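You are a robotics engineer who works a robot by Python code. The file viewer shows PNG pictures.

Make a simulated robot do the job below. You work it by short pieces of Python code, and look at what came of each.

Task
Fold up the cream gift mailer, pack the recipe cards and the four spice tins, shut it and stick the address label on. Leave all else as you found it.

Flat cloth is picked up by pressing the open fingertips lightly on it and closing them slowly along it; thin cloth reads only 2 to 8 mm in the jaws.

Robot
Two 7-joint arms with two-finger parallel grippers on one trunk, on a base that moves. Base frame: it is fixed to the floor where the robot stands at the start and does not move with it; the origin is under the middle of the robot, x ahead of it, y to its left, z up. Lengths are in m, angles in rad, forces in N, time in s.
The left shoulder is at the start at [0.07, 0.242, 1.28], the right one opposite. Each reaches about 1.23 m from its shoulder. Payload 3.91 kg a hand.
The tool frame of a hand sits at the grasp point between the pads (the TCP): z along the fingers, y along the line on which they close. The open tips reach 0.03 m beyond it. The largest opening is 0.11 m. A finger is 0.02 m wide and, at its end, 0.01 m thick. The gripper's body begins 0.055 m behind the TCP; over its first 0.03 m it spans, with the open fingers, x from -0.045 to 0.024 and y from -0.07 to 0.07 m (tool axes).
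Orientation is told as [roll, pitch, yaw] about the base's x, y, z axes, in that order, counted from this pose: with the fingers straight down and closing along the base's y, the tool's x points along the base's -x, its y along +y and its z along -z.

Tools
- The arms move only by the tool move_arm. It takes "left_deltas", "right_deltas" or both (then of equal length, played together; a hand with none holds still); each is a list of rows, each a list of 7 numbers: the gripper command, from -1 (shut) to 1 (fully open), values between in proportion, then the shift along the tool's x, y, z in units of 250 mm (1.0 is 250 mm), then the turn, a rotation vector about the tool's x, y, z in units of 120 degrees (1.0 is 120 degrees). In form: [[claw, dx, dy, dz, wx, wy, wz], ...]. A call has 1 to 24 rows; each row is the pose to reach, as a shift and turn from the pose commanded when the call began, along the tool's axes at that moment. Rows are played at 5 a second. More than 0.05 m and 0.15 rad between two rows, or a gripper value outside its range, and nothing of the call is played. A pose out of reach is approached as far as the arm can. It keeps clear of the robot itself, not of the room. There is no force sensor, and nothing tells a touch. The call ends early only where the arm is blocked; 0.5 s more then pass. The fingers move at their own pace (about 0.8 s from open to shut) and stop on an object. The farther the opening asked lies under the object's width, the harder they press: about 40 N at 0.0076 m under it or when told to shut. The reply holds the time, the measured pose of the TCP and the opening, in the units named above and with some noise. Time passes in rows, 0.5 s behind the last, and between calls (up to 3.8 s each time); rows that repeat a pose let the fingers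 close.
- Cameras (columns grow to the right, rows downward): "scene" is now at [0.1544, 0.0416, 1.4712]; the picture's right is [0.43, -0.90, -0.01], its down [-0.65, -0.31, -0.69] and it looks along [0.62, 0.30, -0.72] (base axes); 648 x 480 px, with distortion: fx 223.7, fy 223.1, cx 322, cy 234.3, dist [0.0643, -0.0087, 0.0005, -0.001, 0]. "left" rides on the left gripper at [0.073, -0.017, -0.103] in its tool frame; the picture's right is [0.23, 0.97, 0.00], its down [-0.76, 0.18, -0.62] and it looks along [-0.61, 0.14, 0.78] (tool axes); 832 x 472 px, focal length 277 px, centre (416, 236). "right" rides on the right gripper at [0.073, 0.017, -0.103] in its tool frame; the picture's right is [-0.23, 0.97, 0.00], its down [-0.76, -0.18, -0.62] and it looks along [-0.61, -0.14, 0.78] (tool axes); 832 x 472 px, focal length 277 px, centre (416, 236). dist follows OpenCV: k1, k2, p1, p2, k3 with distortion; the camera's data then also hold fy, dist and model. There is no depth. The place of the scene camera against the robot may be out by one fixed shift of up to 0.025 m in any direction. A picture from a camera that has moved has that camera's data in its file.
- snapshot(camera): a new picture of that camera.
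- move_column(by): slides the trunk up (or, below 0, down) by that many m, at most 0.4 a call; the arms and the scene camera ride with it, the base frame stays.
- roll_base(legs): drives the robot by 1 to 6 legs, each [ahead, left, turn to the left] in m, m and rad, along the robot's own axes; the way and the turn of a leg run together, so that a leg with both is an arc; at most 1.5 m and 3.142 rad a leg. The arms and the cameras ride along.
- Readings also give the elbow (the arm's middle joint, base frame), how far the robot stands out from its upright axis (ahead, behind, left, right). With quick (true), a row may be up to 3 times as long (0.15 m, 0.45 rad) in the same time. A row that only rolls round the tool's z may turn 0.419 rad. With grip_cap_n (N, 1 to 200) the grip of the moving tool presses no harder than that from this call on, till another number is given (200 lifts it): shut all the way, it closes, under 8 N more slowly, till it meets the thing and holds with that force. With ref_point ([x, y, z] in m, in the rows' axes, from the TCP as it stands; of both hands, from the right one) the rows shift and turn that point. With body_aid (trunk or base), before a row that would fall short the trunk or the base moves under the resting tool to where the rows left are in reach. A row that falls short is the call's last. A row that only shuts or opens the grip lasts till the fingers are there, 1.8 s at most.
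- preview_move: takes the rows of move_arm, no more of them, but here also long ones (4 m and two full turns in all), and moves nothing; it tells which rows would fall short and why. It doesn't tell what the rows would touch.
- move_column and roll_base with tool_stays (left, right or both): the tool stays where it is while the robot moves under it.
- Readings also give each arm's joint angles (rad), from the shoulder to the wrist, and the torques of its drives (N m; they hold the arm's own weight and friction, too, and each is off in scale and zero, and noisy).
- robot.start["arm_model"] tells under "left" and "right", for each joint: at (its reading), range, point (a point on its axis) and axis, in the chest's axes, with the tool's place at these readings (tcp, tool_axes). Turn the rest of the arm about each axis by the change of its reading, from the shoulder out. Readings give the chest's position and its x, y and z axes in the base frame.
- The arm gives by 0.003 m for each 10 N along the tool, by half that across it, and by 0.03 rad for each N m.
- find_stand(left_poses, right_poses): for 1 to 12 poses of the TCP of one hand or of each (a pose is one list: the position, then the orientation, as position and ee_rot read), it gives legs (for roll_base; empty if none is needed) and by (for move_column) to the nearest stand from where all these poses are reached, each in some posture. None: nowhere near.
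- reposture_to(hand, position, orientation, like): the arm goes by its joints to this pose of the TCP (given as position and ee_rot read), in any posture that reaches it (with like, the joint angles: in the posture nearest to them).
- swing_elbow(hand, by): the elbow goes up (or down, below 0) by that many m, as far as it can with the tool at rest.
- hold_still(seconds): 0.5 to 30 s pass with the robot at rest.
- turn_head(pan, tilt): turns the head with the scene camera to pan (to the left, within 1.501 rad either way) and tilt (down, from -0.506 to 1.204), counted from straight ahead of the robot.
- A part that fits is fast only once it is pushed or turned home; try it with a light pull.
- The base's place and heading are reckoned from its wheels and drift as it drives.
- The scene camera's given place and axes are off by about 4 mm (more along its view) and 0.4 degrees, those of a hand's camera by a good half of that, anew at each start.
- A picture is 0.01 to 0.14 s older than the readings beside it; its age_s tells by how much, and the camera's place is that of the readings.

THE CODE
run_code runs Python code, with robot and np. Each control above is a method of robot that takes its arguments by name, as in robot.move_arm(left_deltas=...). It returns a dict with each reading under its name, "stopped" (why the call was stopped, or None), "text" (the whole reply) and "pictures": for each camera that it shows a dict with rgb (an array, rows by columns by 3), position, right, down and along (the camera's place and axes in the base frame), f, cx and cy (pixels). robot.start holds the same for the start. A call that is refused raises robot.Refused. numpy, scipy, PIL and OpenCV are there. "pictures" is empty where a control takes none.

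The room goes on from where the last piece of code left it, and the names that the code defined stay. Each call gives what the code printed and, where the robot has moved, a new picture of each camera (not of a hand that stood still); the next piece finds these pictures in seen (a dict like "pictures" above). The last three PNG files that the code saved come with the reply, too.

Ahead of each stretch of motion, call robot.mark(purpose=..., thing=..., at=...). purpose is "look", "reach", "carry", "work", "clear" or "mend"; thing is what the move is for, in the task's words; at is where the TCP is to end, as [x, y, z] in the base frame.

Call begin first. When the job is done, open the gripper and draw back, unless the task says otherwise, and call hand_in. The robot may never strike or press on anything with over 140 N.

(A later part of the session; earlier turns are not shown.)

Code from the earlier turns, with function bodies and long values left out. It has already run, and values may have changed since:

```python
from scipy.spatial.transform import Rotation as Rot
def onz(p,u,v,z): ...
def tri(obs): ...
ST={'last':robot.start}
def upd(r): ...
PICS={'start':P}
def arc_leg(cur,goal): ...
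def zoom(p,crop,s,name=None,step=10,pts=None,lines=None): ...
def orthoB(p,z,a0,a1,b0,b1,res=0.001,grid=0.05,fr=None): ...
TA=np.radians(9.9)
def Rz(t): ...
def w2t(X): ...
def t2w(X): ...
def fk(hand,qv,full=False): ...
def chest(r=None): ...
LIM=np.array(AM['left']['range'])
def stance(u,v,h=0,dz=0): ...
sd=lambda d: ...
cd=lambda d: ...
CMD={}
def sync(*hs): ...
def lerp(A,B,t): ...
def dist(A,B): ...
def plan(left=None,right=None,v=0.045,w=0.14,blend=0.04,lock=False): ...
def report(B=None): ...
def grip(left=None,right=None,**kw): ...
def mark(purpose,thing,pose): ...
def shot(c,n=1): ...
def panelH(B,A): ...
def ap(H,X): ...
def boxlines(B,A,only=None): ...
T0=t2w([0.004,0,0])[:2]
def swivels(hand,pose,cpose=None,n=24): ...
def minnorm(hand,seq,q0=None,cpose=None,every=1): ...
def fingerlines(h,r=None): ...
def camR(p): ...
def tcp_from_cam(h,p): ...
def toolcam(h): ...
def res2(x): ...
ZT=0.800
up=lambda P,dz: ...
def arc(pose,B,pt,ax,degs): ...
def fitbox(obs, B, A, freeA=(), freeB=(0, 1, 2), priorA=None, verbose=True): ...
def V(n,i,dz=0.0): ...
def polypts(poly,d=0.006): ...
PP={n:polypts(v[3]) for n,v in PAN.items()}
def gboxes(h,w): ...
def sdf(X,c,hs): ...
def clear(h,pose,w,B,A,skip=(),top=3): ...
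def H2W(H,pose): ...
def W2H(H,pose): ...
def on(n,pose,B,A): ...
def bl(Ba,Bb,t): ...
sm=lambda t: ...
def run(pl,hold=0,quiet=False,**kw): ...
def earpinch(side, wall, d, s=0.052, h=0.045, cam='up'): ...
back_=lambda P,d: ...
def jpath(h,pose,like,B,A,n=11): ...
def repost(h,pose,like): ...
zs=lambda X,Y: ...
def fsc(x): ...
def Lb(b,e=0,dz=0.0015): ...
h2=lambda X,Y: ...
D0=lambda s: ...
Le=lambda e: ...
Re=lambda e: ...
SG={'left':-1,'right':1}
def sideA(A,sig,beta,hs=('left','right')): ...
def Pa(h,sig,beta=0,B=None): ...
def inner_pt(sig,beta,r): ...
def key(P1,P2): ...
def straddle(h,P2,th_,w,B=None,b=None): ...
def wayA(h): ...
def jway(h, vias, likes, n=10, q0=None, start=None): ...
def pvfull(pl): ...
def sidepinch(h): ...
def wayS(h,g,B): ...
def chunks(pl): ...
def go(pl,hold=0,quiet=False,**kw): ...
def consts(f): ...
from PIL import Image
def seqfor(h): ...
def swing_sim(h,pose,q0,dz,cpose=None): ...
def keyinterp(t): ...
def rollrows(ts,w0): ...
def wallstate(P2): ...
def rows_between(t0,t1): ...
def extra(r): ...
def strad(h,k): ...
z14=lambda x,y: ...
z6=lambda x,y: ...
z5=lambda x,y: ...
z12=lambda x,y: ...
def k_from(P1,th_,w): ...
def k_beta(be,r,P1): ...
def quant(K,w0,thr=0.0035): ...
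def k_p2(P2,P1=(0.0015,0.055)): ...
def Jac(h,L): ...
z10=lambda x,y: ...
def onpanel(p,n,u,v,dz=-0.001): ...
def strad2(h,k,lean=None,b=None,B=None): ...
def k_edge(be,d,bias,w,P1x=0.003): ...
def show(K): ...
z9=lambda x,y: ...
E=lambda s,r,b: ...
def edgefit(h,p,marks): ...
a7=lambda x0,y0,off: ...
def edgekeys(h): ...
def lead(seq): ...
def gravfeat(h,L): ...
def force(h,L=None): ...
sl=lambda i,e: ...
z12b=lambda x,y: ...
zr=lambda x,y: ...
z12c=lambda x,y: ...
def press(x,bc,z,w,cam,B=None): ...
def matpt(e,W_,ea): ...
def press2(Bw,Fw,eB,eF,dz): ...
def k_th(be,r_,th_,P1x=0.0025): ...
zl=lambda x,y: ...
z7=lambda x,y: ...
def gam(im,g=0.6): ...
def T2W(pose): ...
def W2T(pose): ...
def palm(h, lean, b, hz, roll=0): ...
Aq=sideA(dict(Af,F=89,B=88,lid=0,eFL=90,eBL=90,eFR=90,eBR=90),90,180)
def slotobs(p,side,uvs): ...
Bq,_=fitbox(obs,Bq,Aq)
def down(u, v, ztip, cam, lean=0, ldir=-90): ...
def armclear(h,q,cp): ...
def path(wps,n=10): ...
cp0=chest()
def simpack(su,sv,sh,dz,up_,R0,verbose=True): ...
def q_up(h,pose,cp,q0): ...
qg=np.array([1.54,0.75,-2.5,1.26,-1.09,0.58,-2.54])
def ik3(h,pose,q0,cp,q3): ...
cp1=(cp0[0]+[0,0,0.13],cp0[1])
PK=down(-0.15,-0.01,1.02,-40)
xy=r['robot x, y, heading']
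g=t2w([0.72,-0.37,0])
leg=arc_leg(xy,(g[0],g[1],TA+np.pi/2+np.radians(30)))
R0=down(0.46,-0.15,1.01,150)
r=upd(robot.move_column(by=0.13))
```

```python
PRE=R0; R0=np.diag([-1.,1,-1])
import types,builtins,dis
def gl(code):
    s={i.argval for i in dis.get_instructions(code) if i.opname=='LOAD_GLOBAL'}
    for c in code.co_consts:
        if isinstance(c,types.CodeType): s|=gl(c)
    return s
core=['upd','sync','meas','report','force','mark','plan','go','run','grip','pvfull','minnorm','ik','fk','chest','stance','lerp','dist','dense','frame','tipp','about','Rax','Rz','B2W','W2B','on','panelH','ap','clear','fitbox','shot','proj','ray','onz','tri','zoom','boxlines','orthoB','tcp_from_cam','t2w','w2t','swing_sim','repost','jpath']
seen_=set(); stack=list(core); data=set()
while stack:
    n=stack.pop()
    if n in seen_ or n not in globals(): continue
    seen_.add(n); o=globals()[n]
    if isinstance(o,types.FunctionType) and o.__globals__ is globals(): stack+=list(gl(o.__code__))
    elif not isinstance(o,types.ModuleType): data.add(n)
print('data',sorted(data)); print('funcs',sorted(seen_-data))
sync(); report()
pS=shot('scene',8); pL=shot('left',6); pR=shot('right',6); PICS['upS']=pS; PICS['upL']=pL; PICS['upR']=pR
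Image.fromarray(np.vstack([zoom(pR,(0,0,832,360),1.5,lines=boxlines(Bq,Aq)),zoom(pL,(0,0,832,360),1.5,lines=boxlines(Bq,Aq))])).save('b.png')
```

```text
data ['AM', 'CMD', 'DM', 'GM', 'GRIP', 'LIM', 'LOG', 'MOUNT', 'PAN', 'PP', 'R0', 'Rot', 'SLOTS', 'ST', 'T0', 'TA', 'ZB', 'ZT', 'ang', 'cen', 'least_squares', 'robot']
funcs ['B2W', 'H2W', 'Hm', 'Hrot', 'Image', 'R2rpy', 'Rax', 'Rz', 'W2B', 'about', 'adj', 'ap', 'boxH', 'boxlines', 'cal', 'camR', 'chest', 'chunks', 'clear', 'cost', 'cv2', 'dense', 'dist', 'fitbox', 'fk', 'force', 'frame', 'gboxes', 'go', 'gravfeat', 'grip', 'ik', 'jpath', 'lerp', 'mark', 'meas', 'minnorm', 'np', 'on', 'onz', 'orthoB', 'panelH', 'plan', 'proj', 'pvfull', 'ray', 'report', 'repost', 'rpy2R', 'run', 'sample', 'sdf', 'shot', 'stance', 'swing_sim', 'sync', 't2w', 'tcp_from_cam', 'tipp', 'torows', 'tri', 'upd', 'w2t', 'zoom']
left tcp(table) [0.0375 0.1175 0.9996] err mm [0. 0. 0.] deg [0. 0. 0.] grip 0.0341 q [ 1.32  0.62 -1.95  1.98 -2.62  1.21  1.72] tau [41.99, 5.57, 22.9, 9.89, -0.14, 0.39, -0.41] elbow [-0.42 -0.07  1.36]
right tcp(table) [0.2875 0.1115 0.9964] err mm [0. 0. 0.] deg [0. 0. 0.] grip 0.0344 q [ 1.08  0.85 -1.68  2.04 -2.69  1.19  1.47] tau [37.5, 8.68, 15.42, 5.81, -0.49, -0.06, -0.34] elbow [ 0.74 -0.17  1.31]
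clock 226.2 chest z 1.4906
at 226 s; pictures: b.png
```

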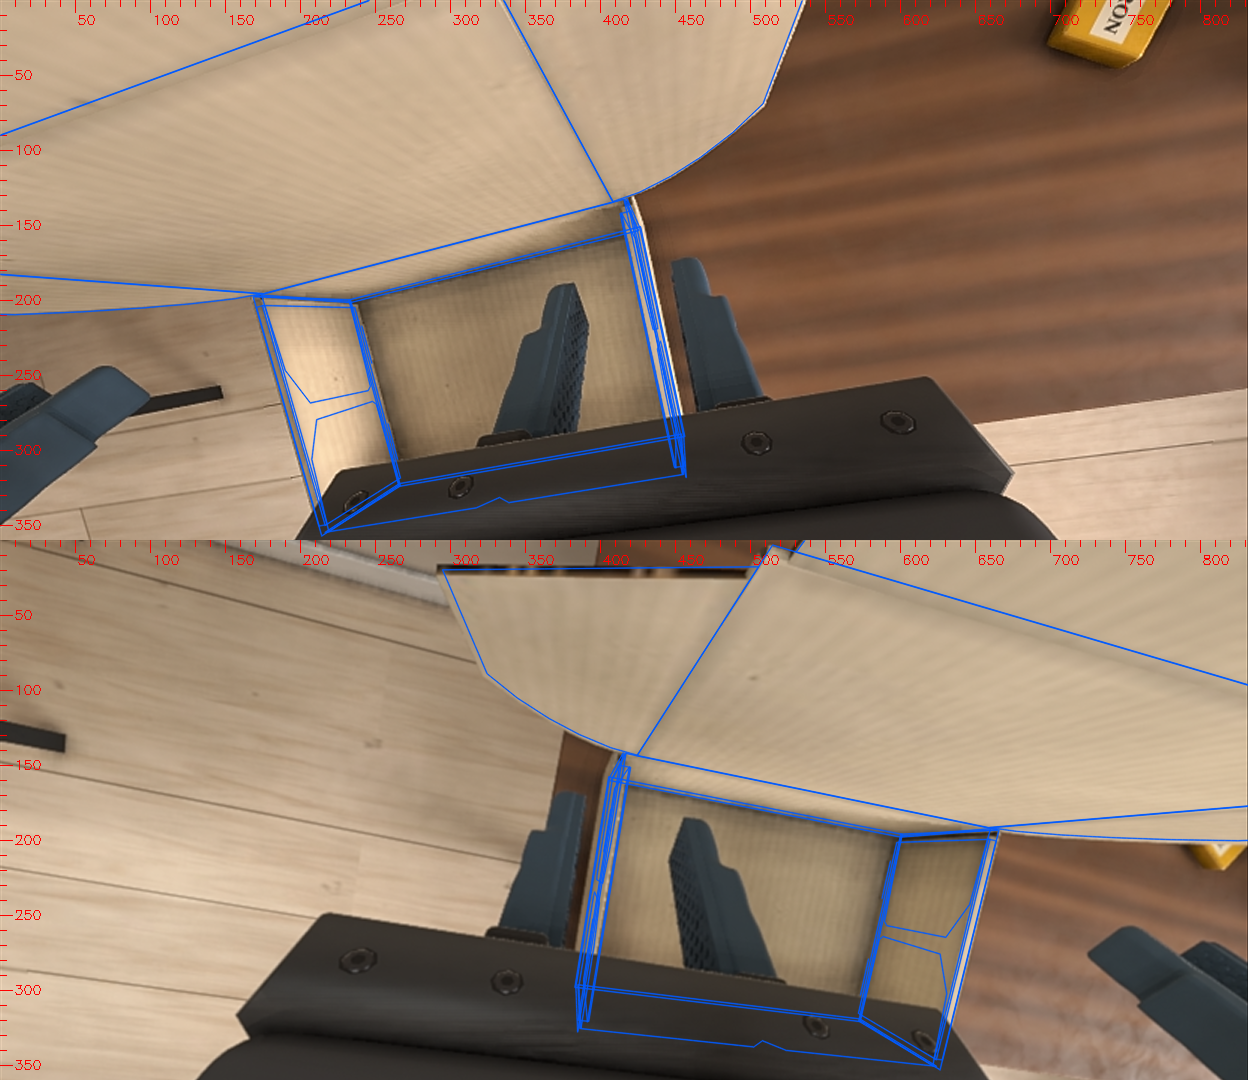

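```python
for h,p in(('left',pL),('right',pR)):
    e=dist(CMD[h],tcp_from_cam(h,p)); print(h,e); assert e[1]<0.03
wps={}
for h,P_,w_ in(('left',PK,0.04),('right',PRE,0.075)):
    c=CMD[h]; mid=(c[0]+Rz(TA)@[SG[h]*0.02,-0.07,0.01],lerp(c,P_,0.15)[1]); wps[h]=[(*mid,0.04),(*P_,w_)]
mark('reach','recipe cards',PRE)
r=go(plan(**wps))
```

```text
left (np.float64(0.002802387227258082), 0.0027767089686457527)
right (np.float64(0.004132678605511458), 0.002721481036543559)
left tcp(table) [-0.1499 -0.0118  1.0506] err mm [ 0.1 -1.8  0.6] deg [-0.   0.3  0.1] grip 0.0387 q [ 1.64  0.96 -2.2   2.18 -1.9   1.09 -0.98] tau [35.76, -0.88, 20.99, 8.87, 0.54, 0.22, -0.36] elbow [-0.56 -0.18  1.49]
right tcp(table) [ 0.4595 -0.1481  1.0387] err mm [-0.5  1.9 -1.3] deg [ 0.2  0.2 -0.2] grip 0.0745 q [ 1.31  1.34 -1.96  2.4  -2.12  1.19  0.14] tau [20.29, 7.71, 13.84, 6.47, 0.19, -0.08, -0.37] elbow [ 0.87 -0.36  1.43]
clock 230.8 chest z 1.4861
at 231 s; pictures: scene, right, left
```

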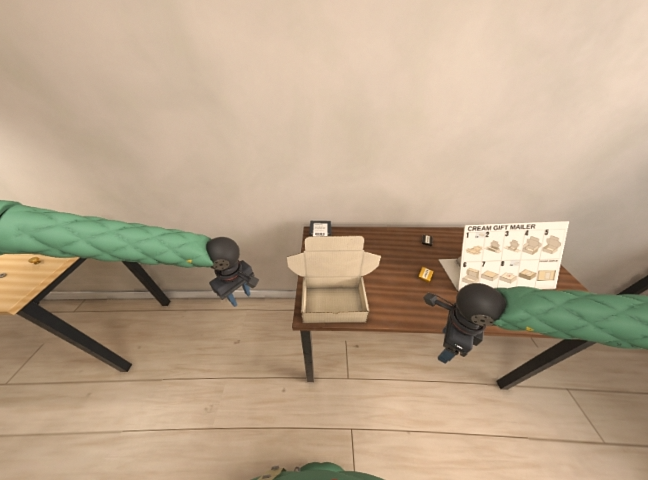

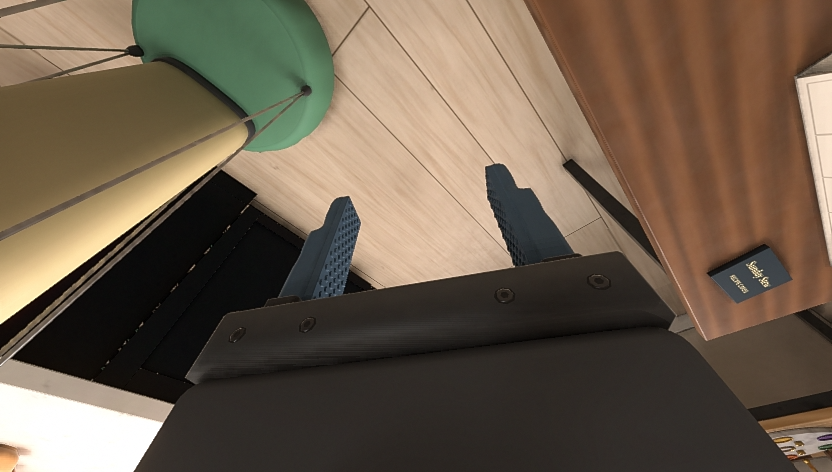

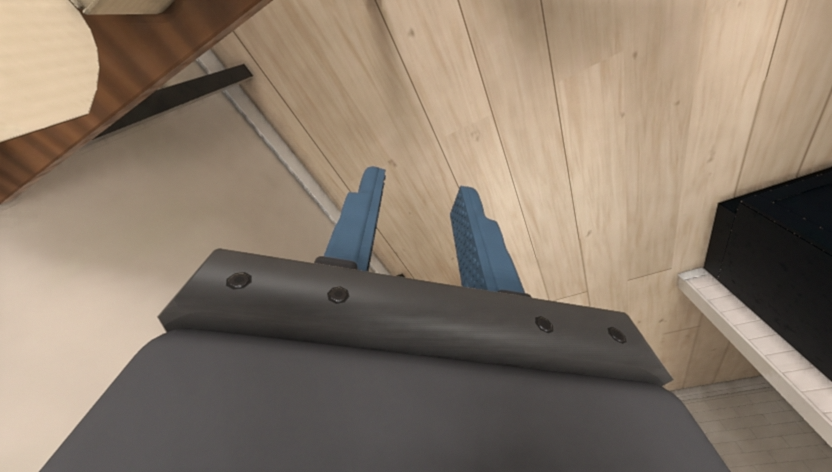

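```python
PICS['preS']=shot('scene',10); PICS['preR']=shot('right',6); PICS['preL']=shot('left',4)
xy=ST['last']['robot x, y, heading']; gl_=t2w([0.72,-0.37,0]); leg=arc_leg(xy,(gl_[0],gl_[1],TA+np.pi/2+np.radians(30)))
mark('reach','recipe cards',(t2w([0.80,0.18,1.04]),None))
r=upd(robot.roll_base(legs=[leg],tool_stays='left')); print(r['stopped']); extra(r); sync(); report()
print(r['robot x, y, heading'], w2t(np.r_[r['robot x, y, heading'][:2],0]))
```

```text
None
left tcp(table) [-0.1558 -0.0067  1.051 ] err mm [0. 0. 0.] deg [0. 0. 0.] grip 0.0387 q [ 1.68  1.13 -2.2   1.58 -1.53  1.04 -2.36] tau [36.81, -4.13, 23.02, 1.22, 0.58, 0.28, -0.41] elbow [-0.07 -0.44  1.5 ]
right tcp(table) [0.8008 0.1798 1.0406] err mm [0. 0. 0.] deg [0. 0. 0.] grip 0.0745 q [ 1.3   1.34 -1.96  2.4  -2.13  1.19  0.14] tau [19.18, 8.51, 12.55, 6.19, 0.08, -0.15, -0.45] elbow [1.26 0.2  1.43]
clock 244.0 chest z 1.4906
[1.3921, -0.3096, 2.266] [ 0.7136 -0.3674  0.    ]
at 244 s; pictures: scene, right, left
```

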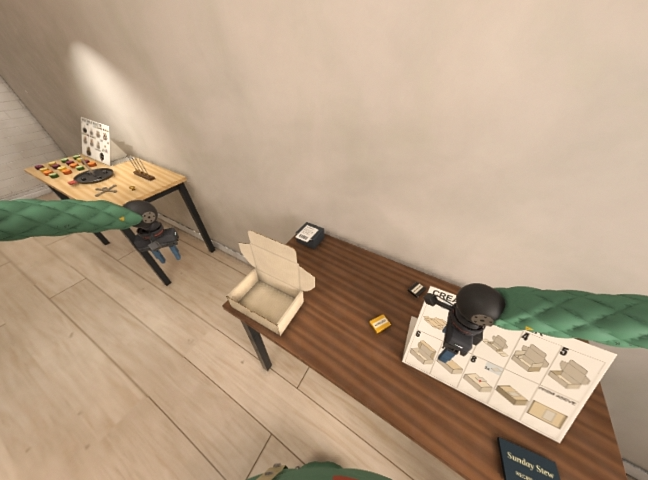

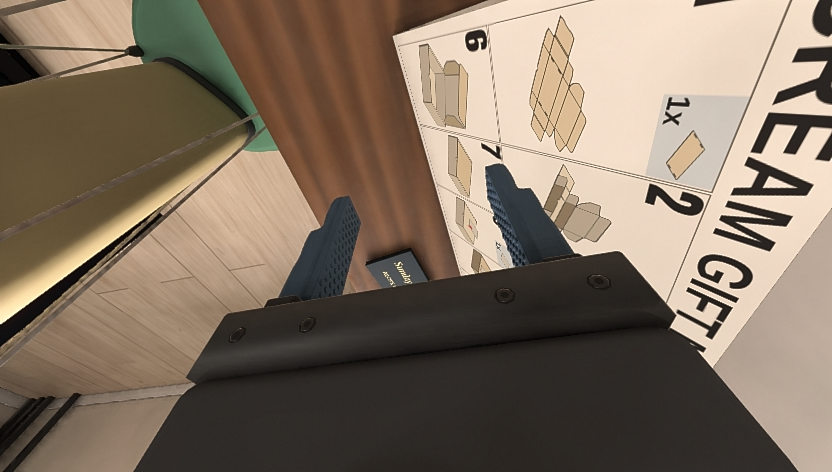

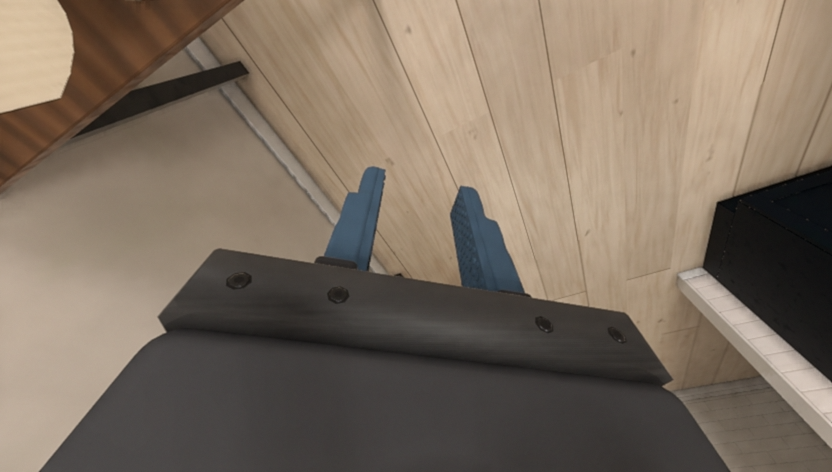

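```python
pS=shot('scene',16); pR=shot('right',8); pL=shot('left',4); PICS['k0S']=pS; PICS['k0R']=pR
Image.fromarray(zoom(pS,(215,215,335,345),8,lines=boxlines(Bq,Aq,only=('F','B','lid','tuck','dL','dR','oL','oR')))).save('a.png')
Image.fromarray(zoom(pS,(355,265,635,480),5)).save('b.png')
Image.fromarray(zoom(pR,(350,230,450,300),10)).save('c.png')
```

```text
at 244 s; pictures: a.png, b.png, c.png
```

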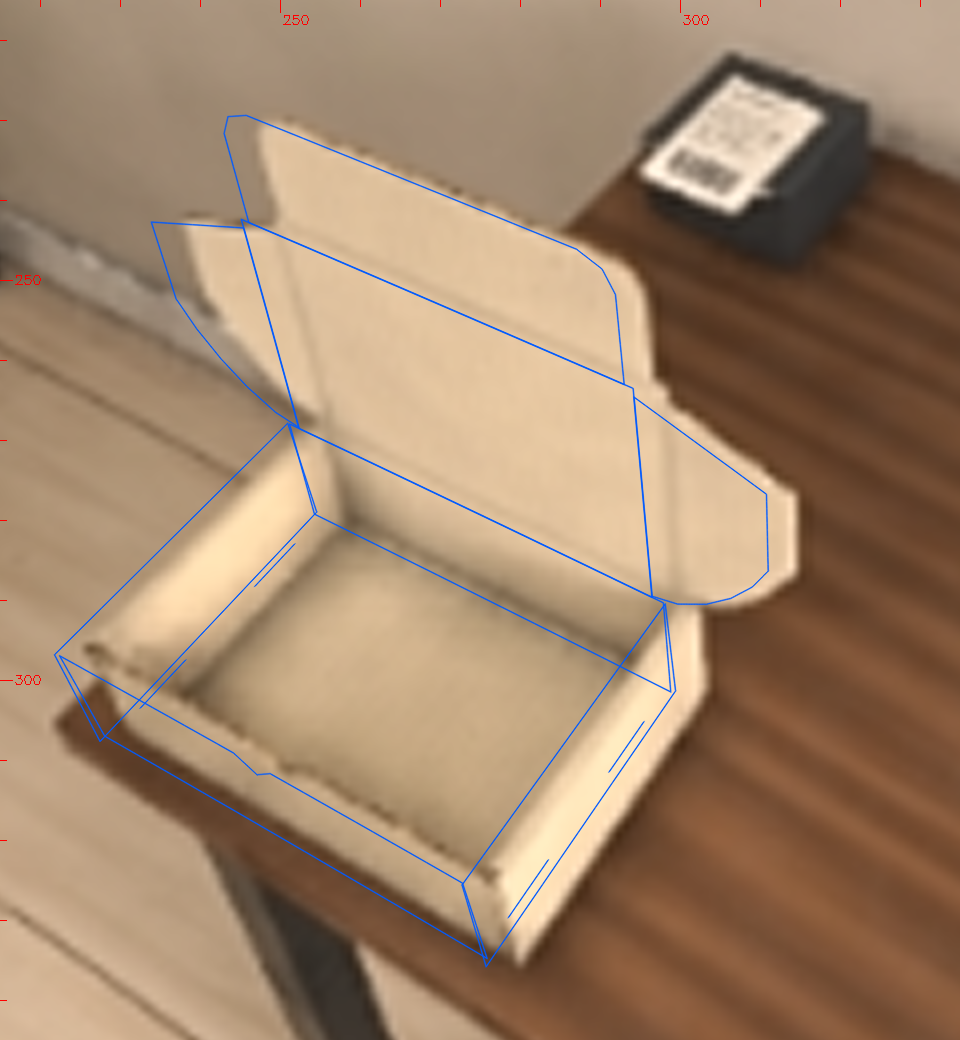

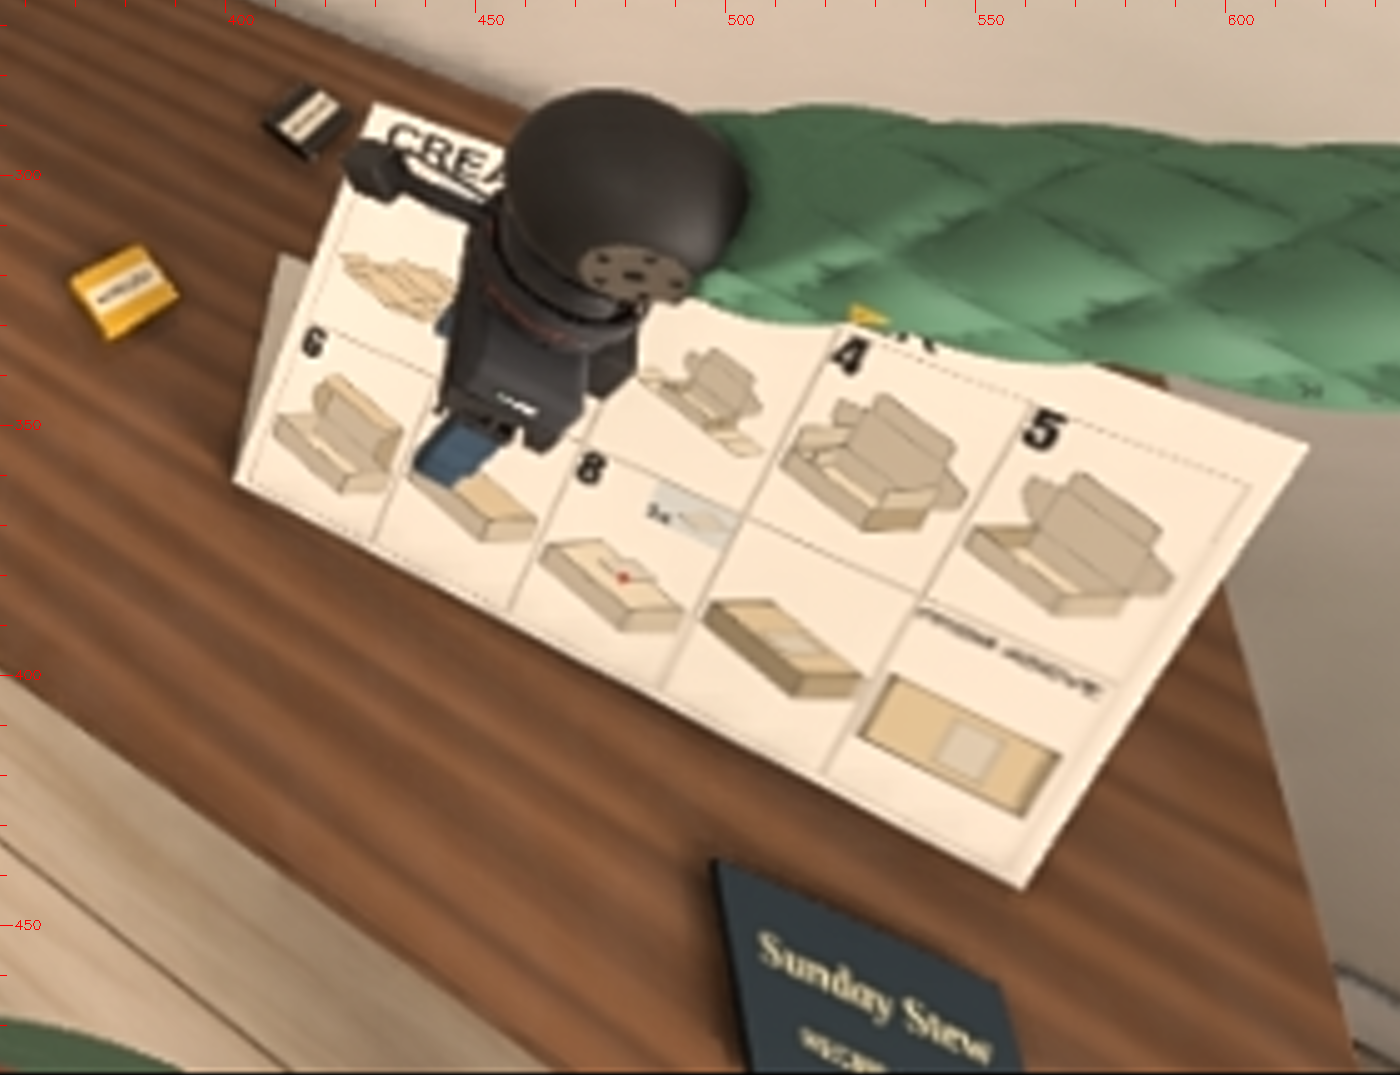

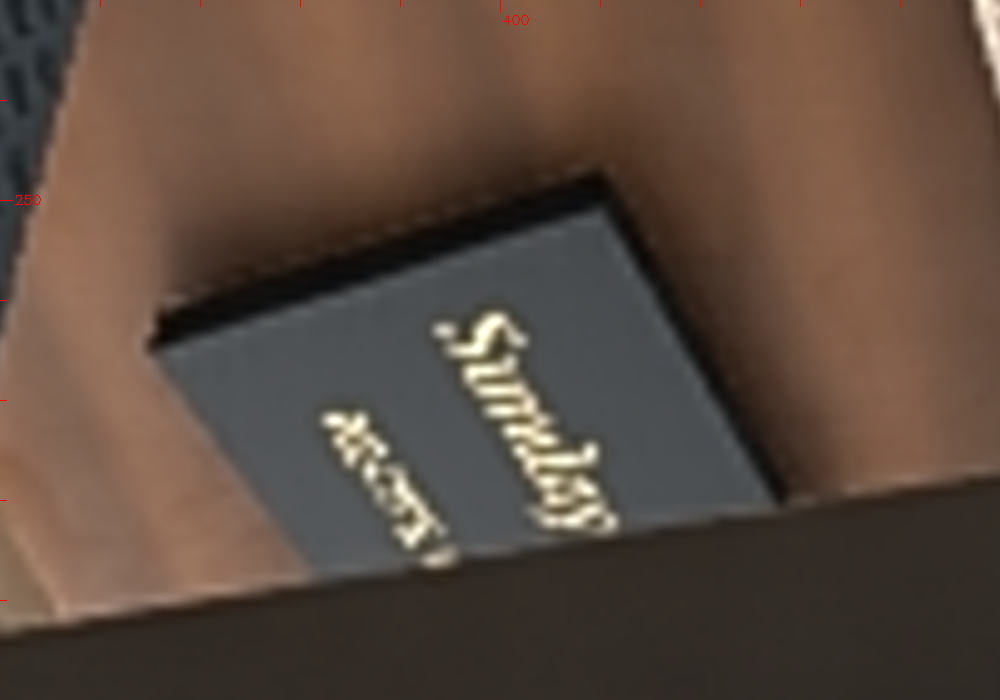

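```python
obs=[(pS,'oR',V('oR',0)+[0,0,-0.001],280,335.7),(pS,'oR',V('oR',3)+[0,0,-0.001],303.8,301.3),(pS,'dR',V('dR',6),314.7,277),(pS,'dR',V('dR',5),314.7,286.8),
     (pS,'dL',V('dL',6),237.8,242),(pS,'lid',V('lid',2),298.3,263.3),(pS,'oL',V('oL',1),225,296.3),(pS,'F',V('F',4),250.2,311.3)]
Bk,Ak=fitbox(obs,Bq,Aq,freeA=('B',))
# cards
X,e=tri([(pS,498.6,437),(pR,410,250.8)]); print('card back-left top',np.round(w2t(X),4),e)
print('bottom',np.round(w2t(onz(pR,409.7,247,ZT)),4),np.round(w2t(onz(pR,366.3,260.7,ZT)),4))
for z in(0.808,0.81,0.812):
    print(z,[np.round(w2t(onz(p,*uv,z))[:2],4).tolist() for p,uv in((pR,(410,250.8)),(pR,(364.8,265)),(pS,(498.6,437)),(pS,(555,461.3)))])
# stand
print('stand bl',np.round(w2t(onz(pS,401.3,361.3,ZT)),3),np.round(w2t(onz(pR,394,35.5,ZT)),3),'br',np.round(w2t(onz(pS,559.8,442.8,ZT)),3))
pP=PICS['preS']
Image.fromarray(zoom(pP,(400,205,590,300),7)).save('a.png')
fr=(T0[0],T0[1],TA)
Image.fromarray(np.hstack([orthoB(pS,ZT+0.02,0.55,0.80,0.18,0.58,res=0.0005,grid=0.05,fr=fr),orthoB(pP,ZT+0.02,0.55,0.80,0.18,0.58,res=0.0005,grid=0.05,fr=fr)])).save('b.png')
Image.fromarray(orthoB(PICS['preR'],ZT+0.01,0.95,1.3,-0.03,0.25,res=0.0004,grid=0.05,fr=fr)).save('c.png')
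```

```text
B [0.1773 0.1086 1.0096 0.     0.     0.    ] A {'F': 89.0, 'B': 88.2, 'eFR': 90.0, 'eFL': 90.0, 'eBR': 90.0, 'eBL': 90.0, 'lid': 0.0, 'oL': 90.0, 'sL': 90.0, 'iL': 90.0, 'oR': 90.0, 'sR': 90.0, 'iR': 90.0} res [-0.4  0.1 -0.7  0.2  0.  -0.2  0.1 -0.4  0.1  0.3 -0.2  0.2  0.5 -0.2  0.5  0.2]
card back-left top [1.0102 0.12   0.8098] [0.0002986885599978428, 0.00029868855999775826]
bottom [1.0101 0.1191 0.8   ] [1.0222 0.0396 0.8   ]
0.808 [[1.0114, 0.1194], [1.0241, 0.0374], [1.0112, 0.1209], [1.1332, 0.1433]]
0.81 [[1.0097, 0.1199], [1.0224, 0.0384], [1.0104, 0.1201], [1.1321, 0.1424]]
0.812 [[1.008, 0.1204], [1.0206, 0.0394], [1.0095, 0.1193], [1.1309, 0.1416]]
stand bl [0.733 0.175 0.8  ] [0.734 0.174 0.8  ] br [1.155 0.198 0.8  ]
at 244 s; pictures: a.png, b.png, c.png
```

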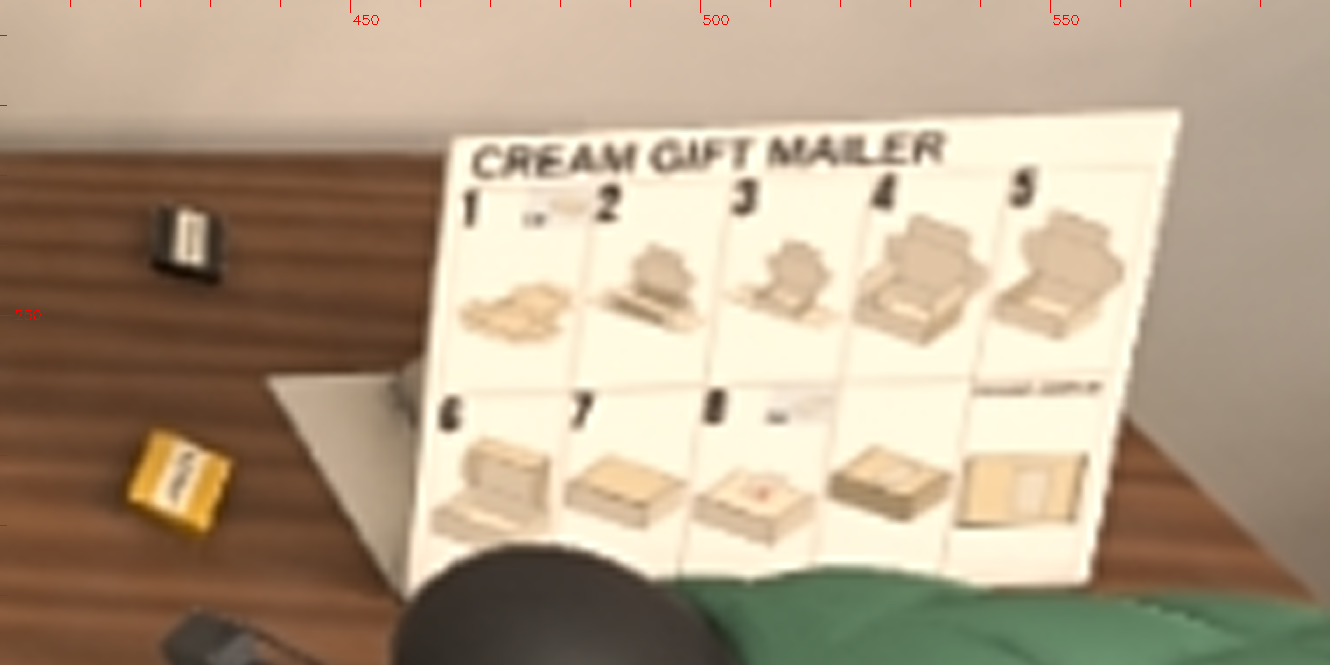

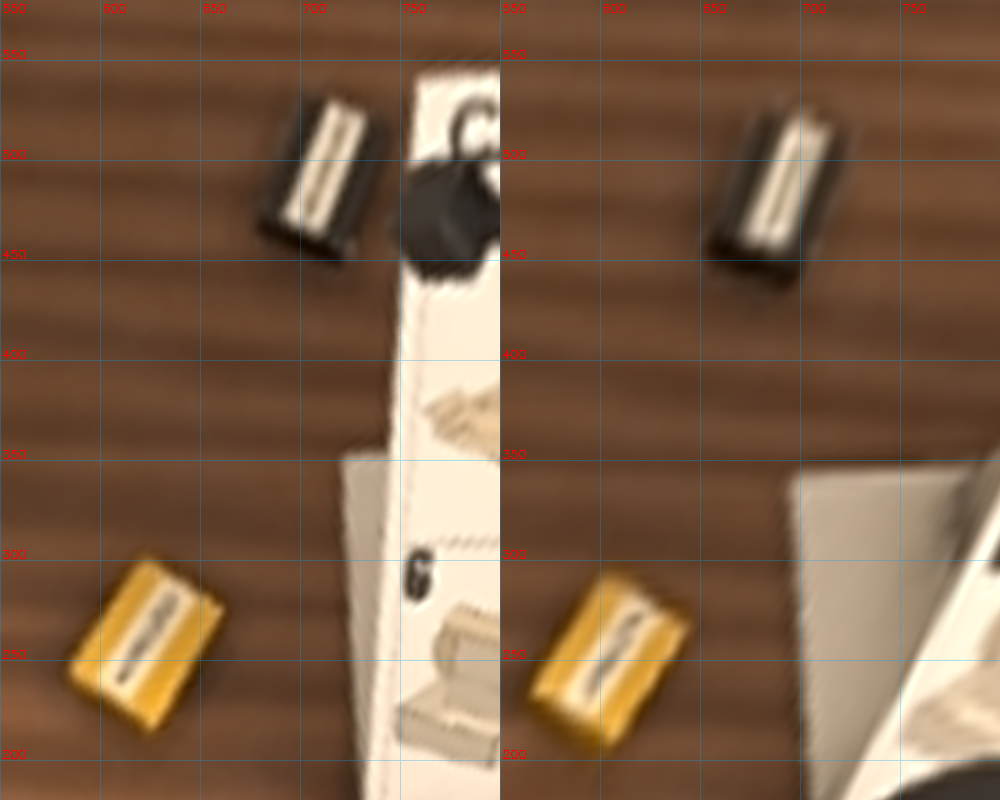

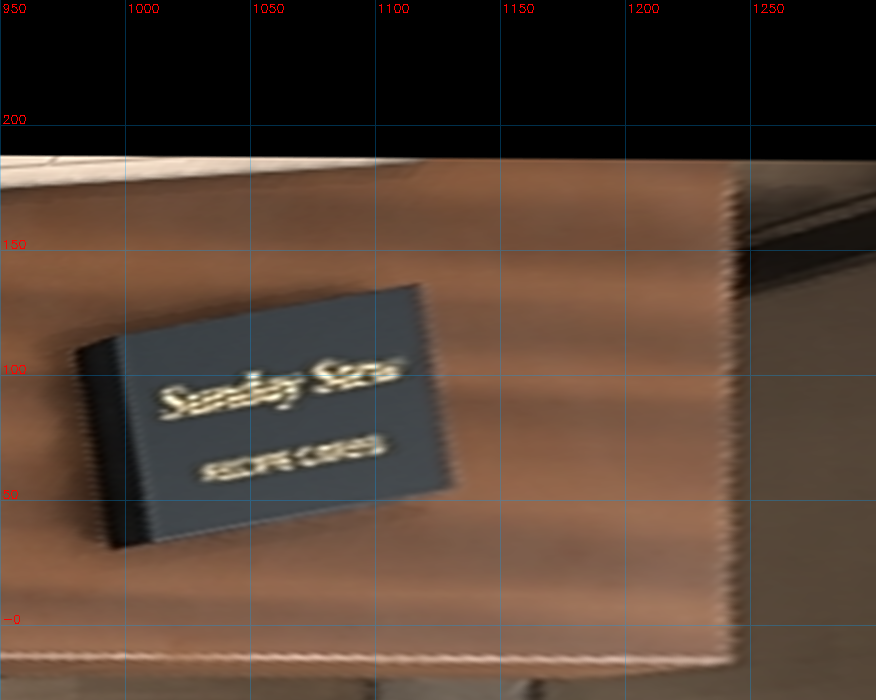

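```python
def shifted(p,d):
    p=dict(p); p['position']=np.array(p['position'])+Rz(TA)@np.array(d); return p
pPs=shifted(pP,[0.013,0.006,0])
for o in([(pS,429.8,285.5),(pPs,464.8,224.6)],[(pS,616.8,354),(pPs,568.6,220.7)]):
    X,e=tri(o); print(np.round(w2t(X),3),np.round(e,4))
cu,cv_,ca=1.0773,0.0905,189.8
G0=down(cu,cv_,0.8018,ca)
mark('reach','recipe cards',G0)
pl=plan(right=[(*down(cu-0.015,cv_,0.885,ca),0.106),(*down(cu,cv_,0.835,ca),0.106),(*G0,0.106)],blend=0.03)
minnorm('right',pl['right'],every=4)
r=go(pl)
pR=shot('right',4)
crn=lambda cu,cv,ang,L,W,z:[t2w([cu+cd(ang)*i*L/2-sd(ang)*j*W/2,cv+sd(ang)*i*L/2+cd(ang)*j*W/2,z]) for i,j in((-1,-1),(1,-1),(1,1),(-1,1))]
def rect(*a): c=crn(*a); return [(c[i],c[(i+1)%4]) for i in range(4)]
Image.fromarray(zoom(pR,(150,0,700,330),2,lines=rect(cu,cv_,ca,0.124,0.0825,0.81))).save('a.png')
```

```text
[0.725 0.323 1.064] [0.0001 0.0001]
[1.145 0.349 1.061] [0.0014 0.0014]
0 [ 1.28  1.36 -1.98  2.38 -2.15  1.16  0.1 ] 0.000 [1.27 0.19 1.44]
4 [ 1.15  1.6  -2.12  2.35 -2.37  0.93 -0.13] 0.000 [1.35 0.09 1.47]
8 [ 1.03  1.57 -2.29  2.14 -2.6   0.64 -0.1 ] 0.000 [1.35 0.09 1.46]
9 [ 1.02  1.53 -2.3   2.11 -2.63  0.62 -0.05] 0.000 [1.34 0.1  1.45]
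left tcp(table) [-0.1542 -0.0072  1.0509] err mm [ 1.6 -0.5 -0.1] deg [-0.1  0.1  0. ] grip 0.0387 q [ 1.68  1.12 -2.2   1.58 -1.53  1.04 -2.36] tau [36.87, -5.23, 23.95, 1.7, 0.73, 0.11, -0.51] elbow [-0.07 -0.44  1.49]
right tcp(table) [1.0784 0.0888 0.8294] err mm [ 1.1 -1.7 -2.4] deg [-0.1  0.4  0.4] grip 0.1056 q [ 0.96  1.55 -2.25  2.12 -2.65  0.62 -0.05] tau [7.47, 24.12, 5.34, 7.13, -0.09, 0.18, -0.4] elbow [1.35 0.1  1.44]
clock 247.3 chest z 1.4888
at 247 s; pictures: scene, right, a.png
```

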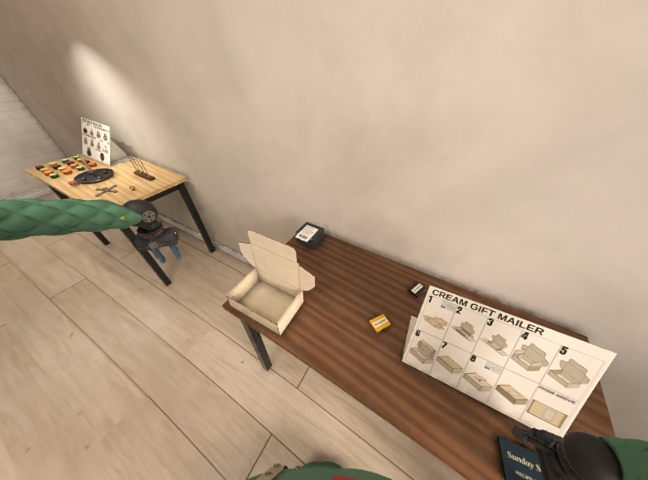

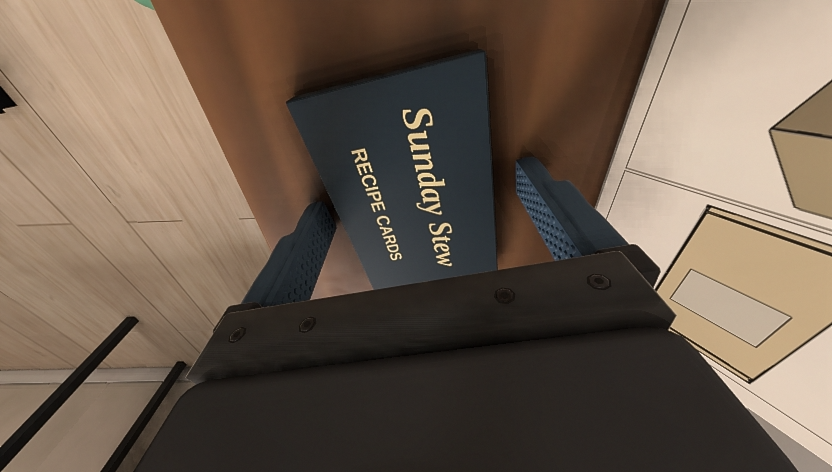

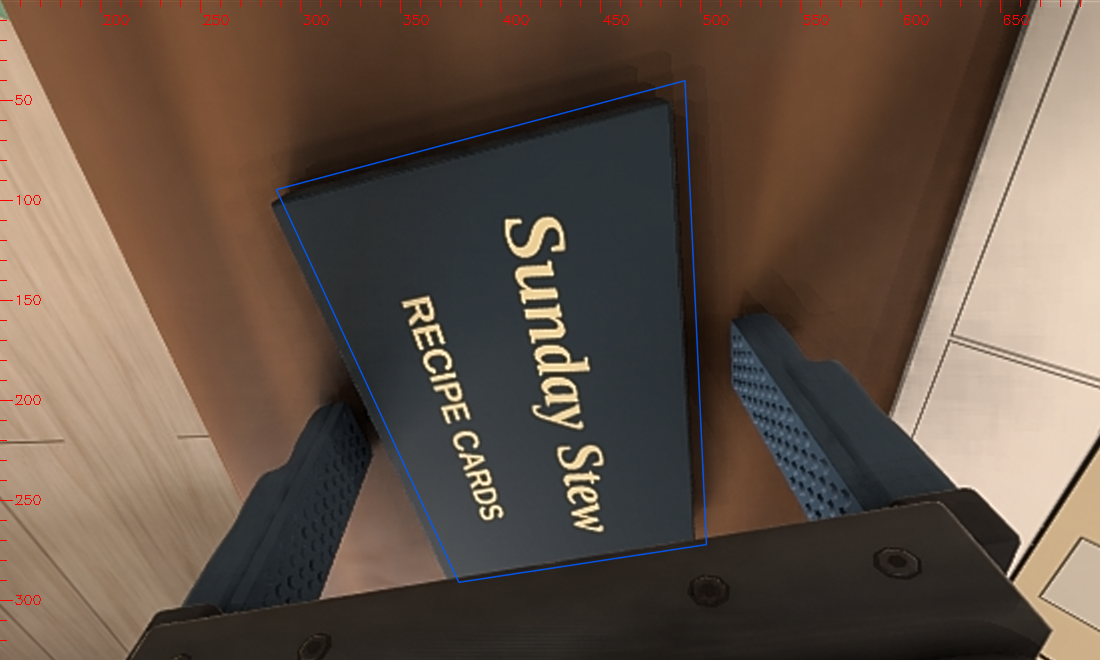

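```python
r=grip(right=0.06,grip_cap_n=25,quiet=True); print(r['right_grip_width'])
STAND=[np.array([[0.725,0.323,1.064],[1.145,0.349,1.061]])]
def armbox(h,q,cp,B,A):
    pp,RR,pts,axs=fk(h,q,True); X=cp[0]+pts@cp[1].T; t=np.linspace(0,1,40)[:,None]
    F=X[3]*(1-t)+X[5]*t; rad=0.065*(1-t[:,0])+0.036*t[:,0]; rad[-1]=0.052; Hs=panelH(B,A)
    return min((round(float((np.linalg.norm(F[:,None]-ap(Hs[n],PP[n])[None],axis=2).min(1)-rad).min()),3),n) for n in('lid','tuck','dL','dR'))
def inbox(a,b,ztip,B=None,lean=0):
    B=B or Bk; c=np.array(B[:2])+np.array([[cd(B[2]),-sd(B[2])],[sd(B[2]),cd(B[2])]])@[a,b]
    return down(c[0],c[1],ztip,270+B[2],lean,-90+B[2])
def survey(pl,h='right',every=3,B=None,A=None):
    cp=chest(); qs=minnorm(h,pl[h],every=0)
    for k,(s,q) in enumerate(zip(pl[h],qs)):
        if k%every==0 or k==len(qs)-1: print(k,np.round(w2t(s[0]),3),np.round(q,2),armclear(h,q,cp),armbox(h,q,cp,B or Bk,A or Ak),clear(h,s[:2],max(s[2],0.05),B or Bk,A or Ak,top=1))
    return qs
w_=0.06
wC=[(*down(cu,cv_,0.86,ca),w_),(*down(0.95,0.06,0.94,200),w_),(*down(0.40,0.06,0.95,255),w_),(*inbox(-0.051,-0.008,0.935),w_)]
pl=plan(right=wC+[(*inbox(-0.051,-0.008,0.806),w_)]); qs=survey(pl)
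```

```text
0.0842
0 [1.077 0.09  0.858] [ 0.99  1.59 -2.22  2.16 -2.57  0.66 -0.13] ([0.202], array([1.36, 0.08, 1.46])) (0.67, 'dR') [(28, 'table', 'tip+')]
3 [0.989 0.069 0.945] [ 1.05  1.61 -2.15  2.39 -2.52  0.9  -0.22] ([0.227], array([1.36, 0.08, 1.47])) (0.599, 'dR') [(115, 'table', 'tip+')]
6 [0.863 0.06  0.972] [ 1.1   1.36 -2.09  2.47 -2.48  1.12 -0.18] ([0.236], array([1.28, 0.17, 1.41])) (0.488, 'dR') [(142, 'table', 'tip+')]
9 [0.731 0.06  0.974] [ 1.15  1.04 -2.03  2.41 -2.36  1.24 -0.21] ([0.21], array([1.15, 0.27, 1.35])) (0.37, 'dR') [(144, 'table', 'tip+')]
12 [0.599 0.06  0.976] [ 1.21  0.75 -1.98  2.28 -2.22  1.28 -0.33] ([0.179], array([1.  , 0.32, 1.33])) (0.263, 'dR') [(146, 'table', 'tip+')]
15 [0.467 0.06  0.979] [ 1.25  0.5  -1.93  2.09 -2.08  1.29 -0.53] ([0.172], array([0.86, 0.32, 1.33])) (0.184, 'dR') [(114, 'dR', 'block')]
18 [0.335 0.069 0.976] [ 1.28  0.29 -1.89  1.83 -1.96  1.27 -0.78] ([0.189], array([0.75, 0.31, 1.33])) (0.1, 'tuck') [(62, 'iR', 'tip+')]
21 [0.204 0.088 0.969] [ 1.28  0.08 -1.85  1.5  -1.85  1.25 -1.06] ([0.215], array([0.64, 0.26, 1.32])) (0.067, 'tuck') [(56, 'tuck', 'wrist')]
24 [0.126 0.1   0.898] [ 1.19 -0.08 -1.87  1.15 -1.83  1.19 -1.3 ] ([0.227], array([0.58, 0.2 , 1.28])) (0.031, 'tuck') [(21, 'iL', 'fin+')]
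26 [0.126 0.1   0.836] [ 1.12 -0.12 -1.89  1.03 -1.85  1.13 -1.35] ([0.22], array([0.57, 0.17, 1.25])) (0.028, 'tuck') [(4, 'base', 'tip+')]
at 249 s; pictures: scene, right
```

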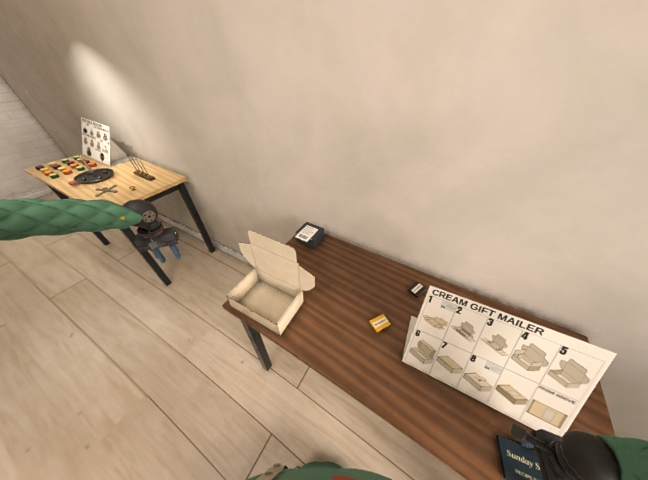

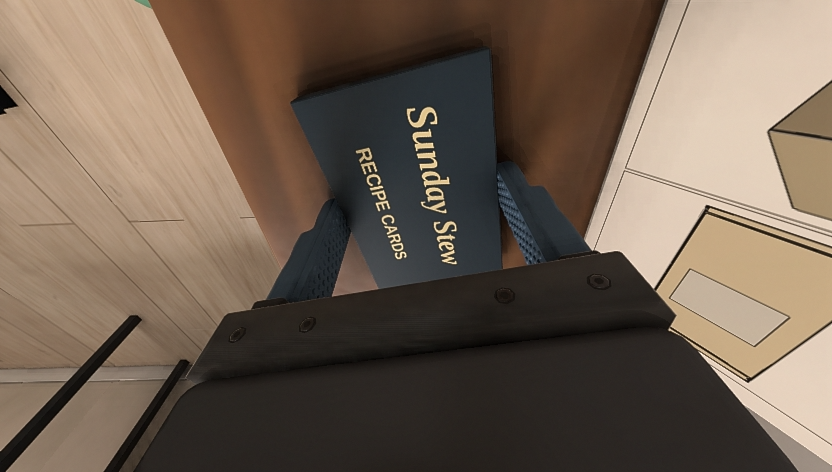

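```python
wC=[(*down(cu,cv_,0.855,ca),w_),(*down(0.95,0.095,0.905,200),w_),(*down(0.42,0.075,0.93,255),w_),(*inbox(-0.048,-0.008,0.915),w_)]
mark('carry','recipe cards',inbox(-0.051,-0.008,0.804))
pl=plan(right=wC,v=0.048); r=go(pl)
pR=shot('right',6); pS=shot('scene',4)
print(armbox('right',np.array(r['right_joint angles']),chest(),Bk,Ak))
Image.fromarray(zoom(pR,(0,0,832,400),1.8,lines=boxlines(Bk,Ak,only=('F','B','lid','oL','oR','iL','iR','base')))).save('a.png')
```

```text
left tcp(table) [-0.1553 -0.0068  1.0499] err mm [ 0.5 -0.1 -1.1] deg [0. 0. 0.] grip 0.0387 q [ 1.7   1.13 -2.2   1.6  -1.54  1.04 -2.34] tau [37.68, -4.23, 23.71, 2.58, 0.54, 0.2, -0.36] elbow [-0.07 -0.44  1.5 ]
right tcp(table) [0.131  0.1015 0.9444] err mm [ 1.5  1.7 -0.6] deg [ 0.1 -0.1 -0. ] grip 0.0842 q [ 1.22 -0.02 -1.8   1.31 -1.87  1.27 -1.23] tau [49.27, -7.61, 18.11, 3.69, -0.01, 0.1, -0.3] elbow [0.6  0.23 1.3 ]
clock 254.1 chest z 1.4885
(0.054, 'tuck')
at 254 s; pictures: scene, right, a.png
```

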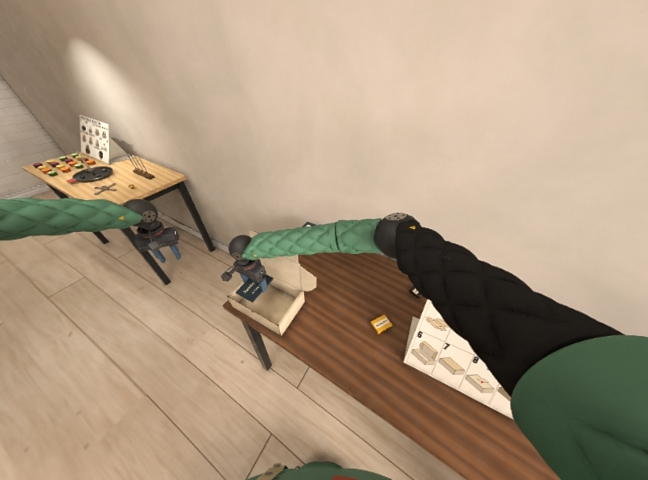

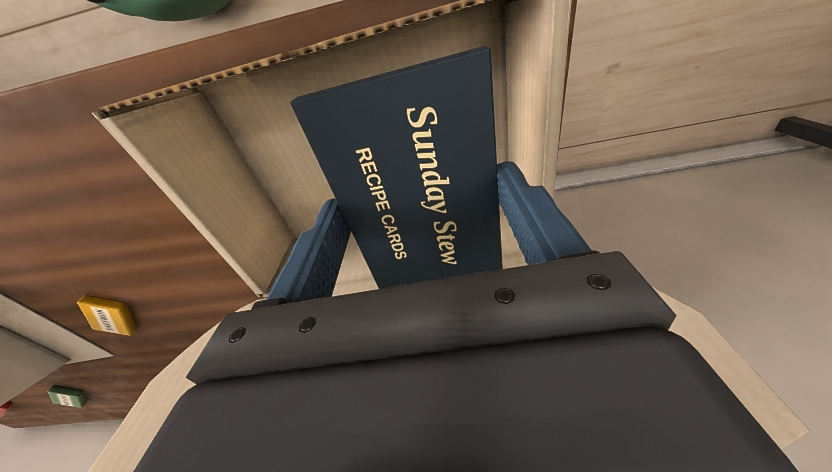

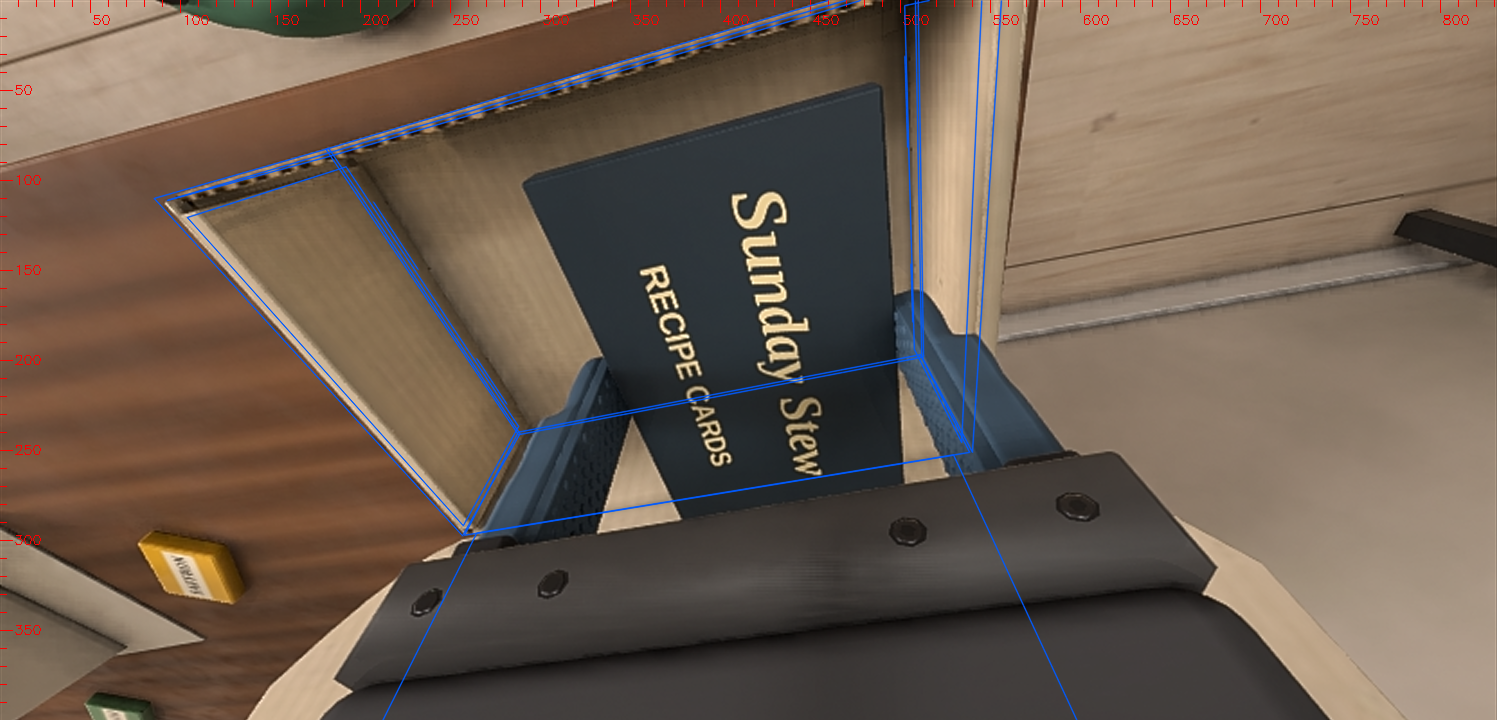

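```python
PICS['k1R']=pR
Image.fromarray(np.hstack([gam(zoom(pR,(70,30,330,310),3.5)),gam(zoom(pR,(440,0,620,280),3.5))])).save('a.png')
Image.fromarray(zoom(pR,(0,280,160,440),6)).save('b.png')
```

```text
at 254 s; pictures: a.png, b.png
```

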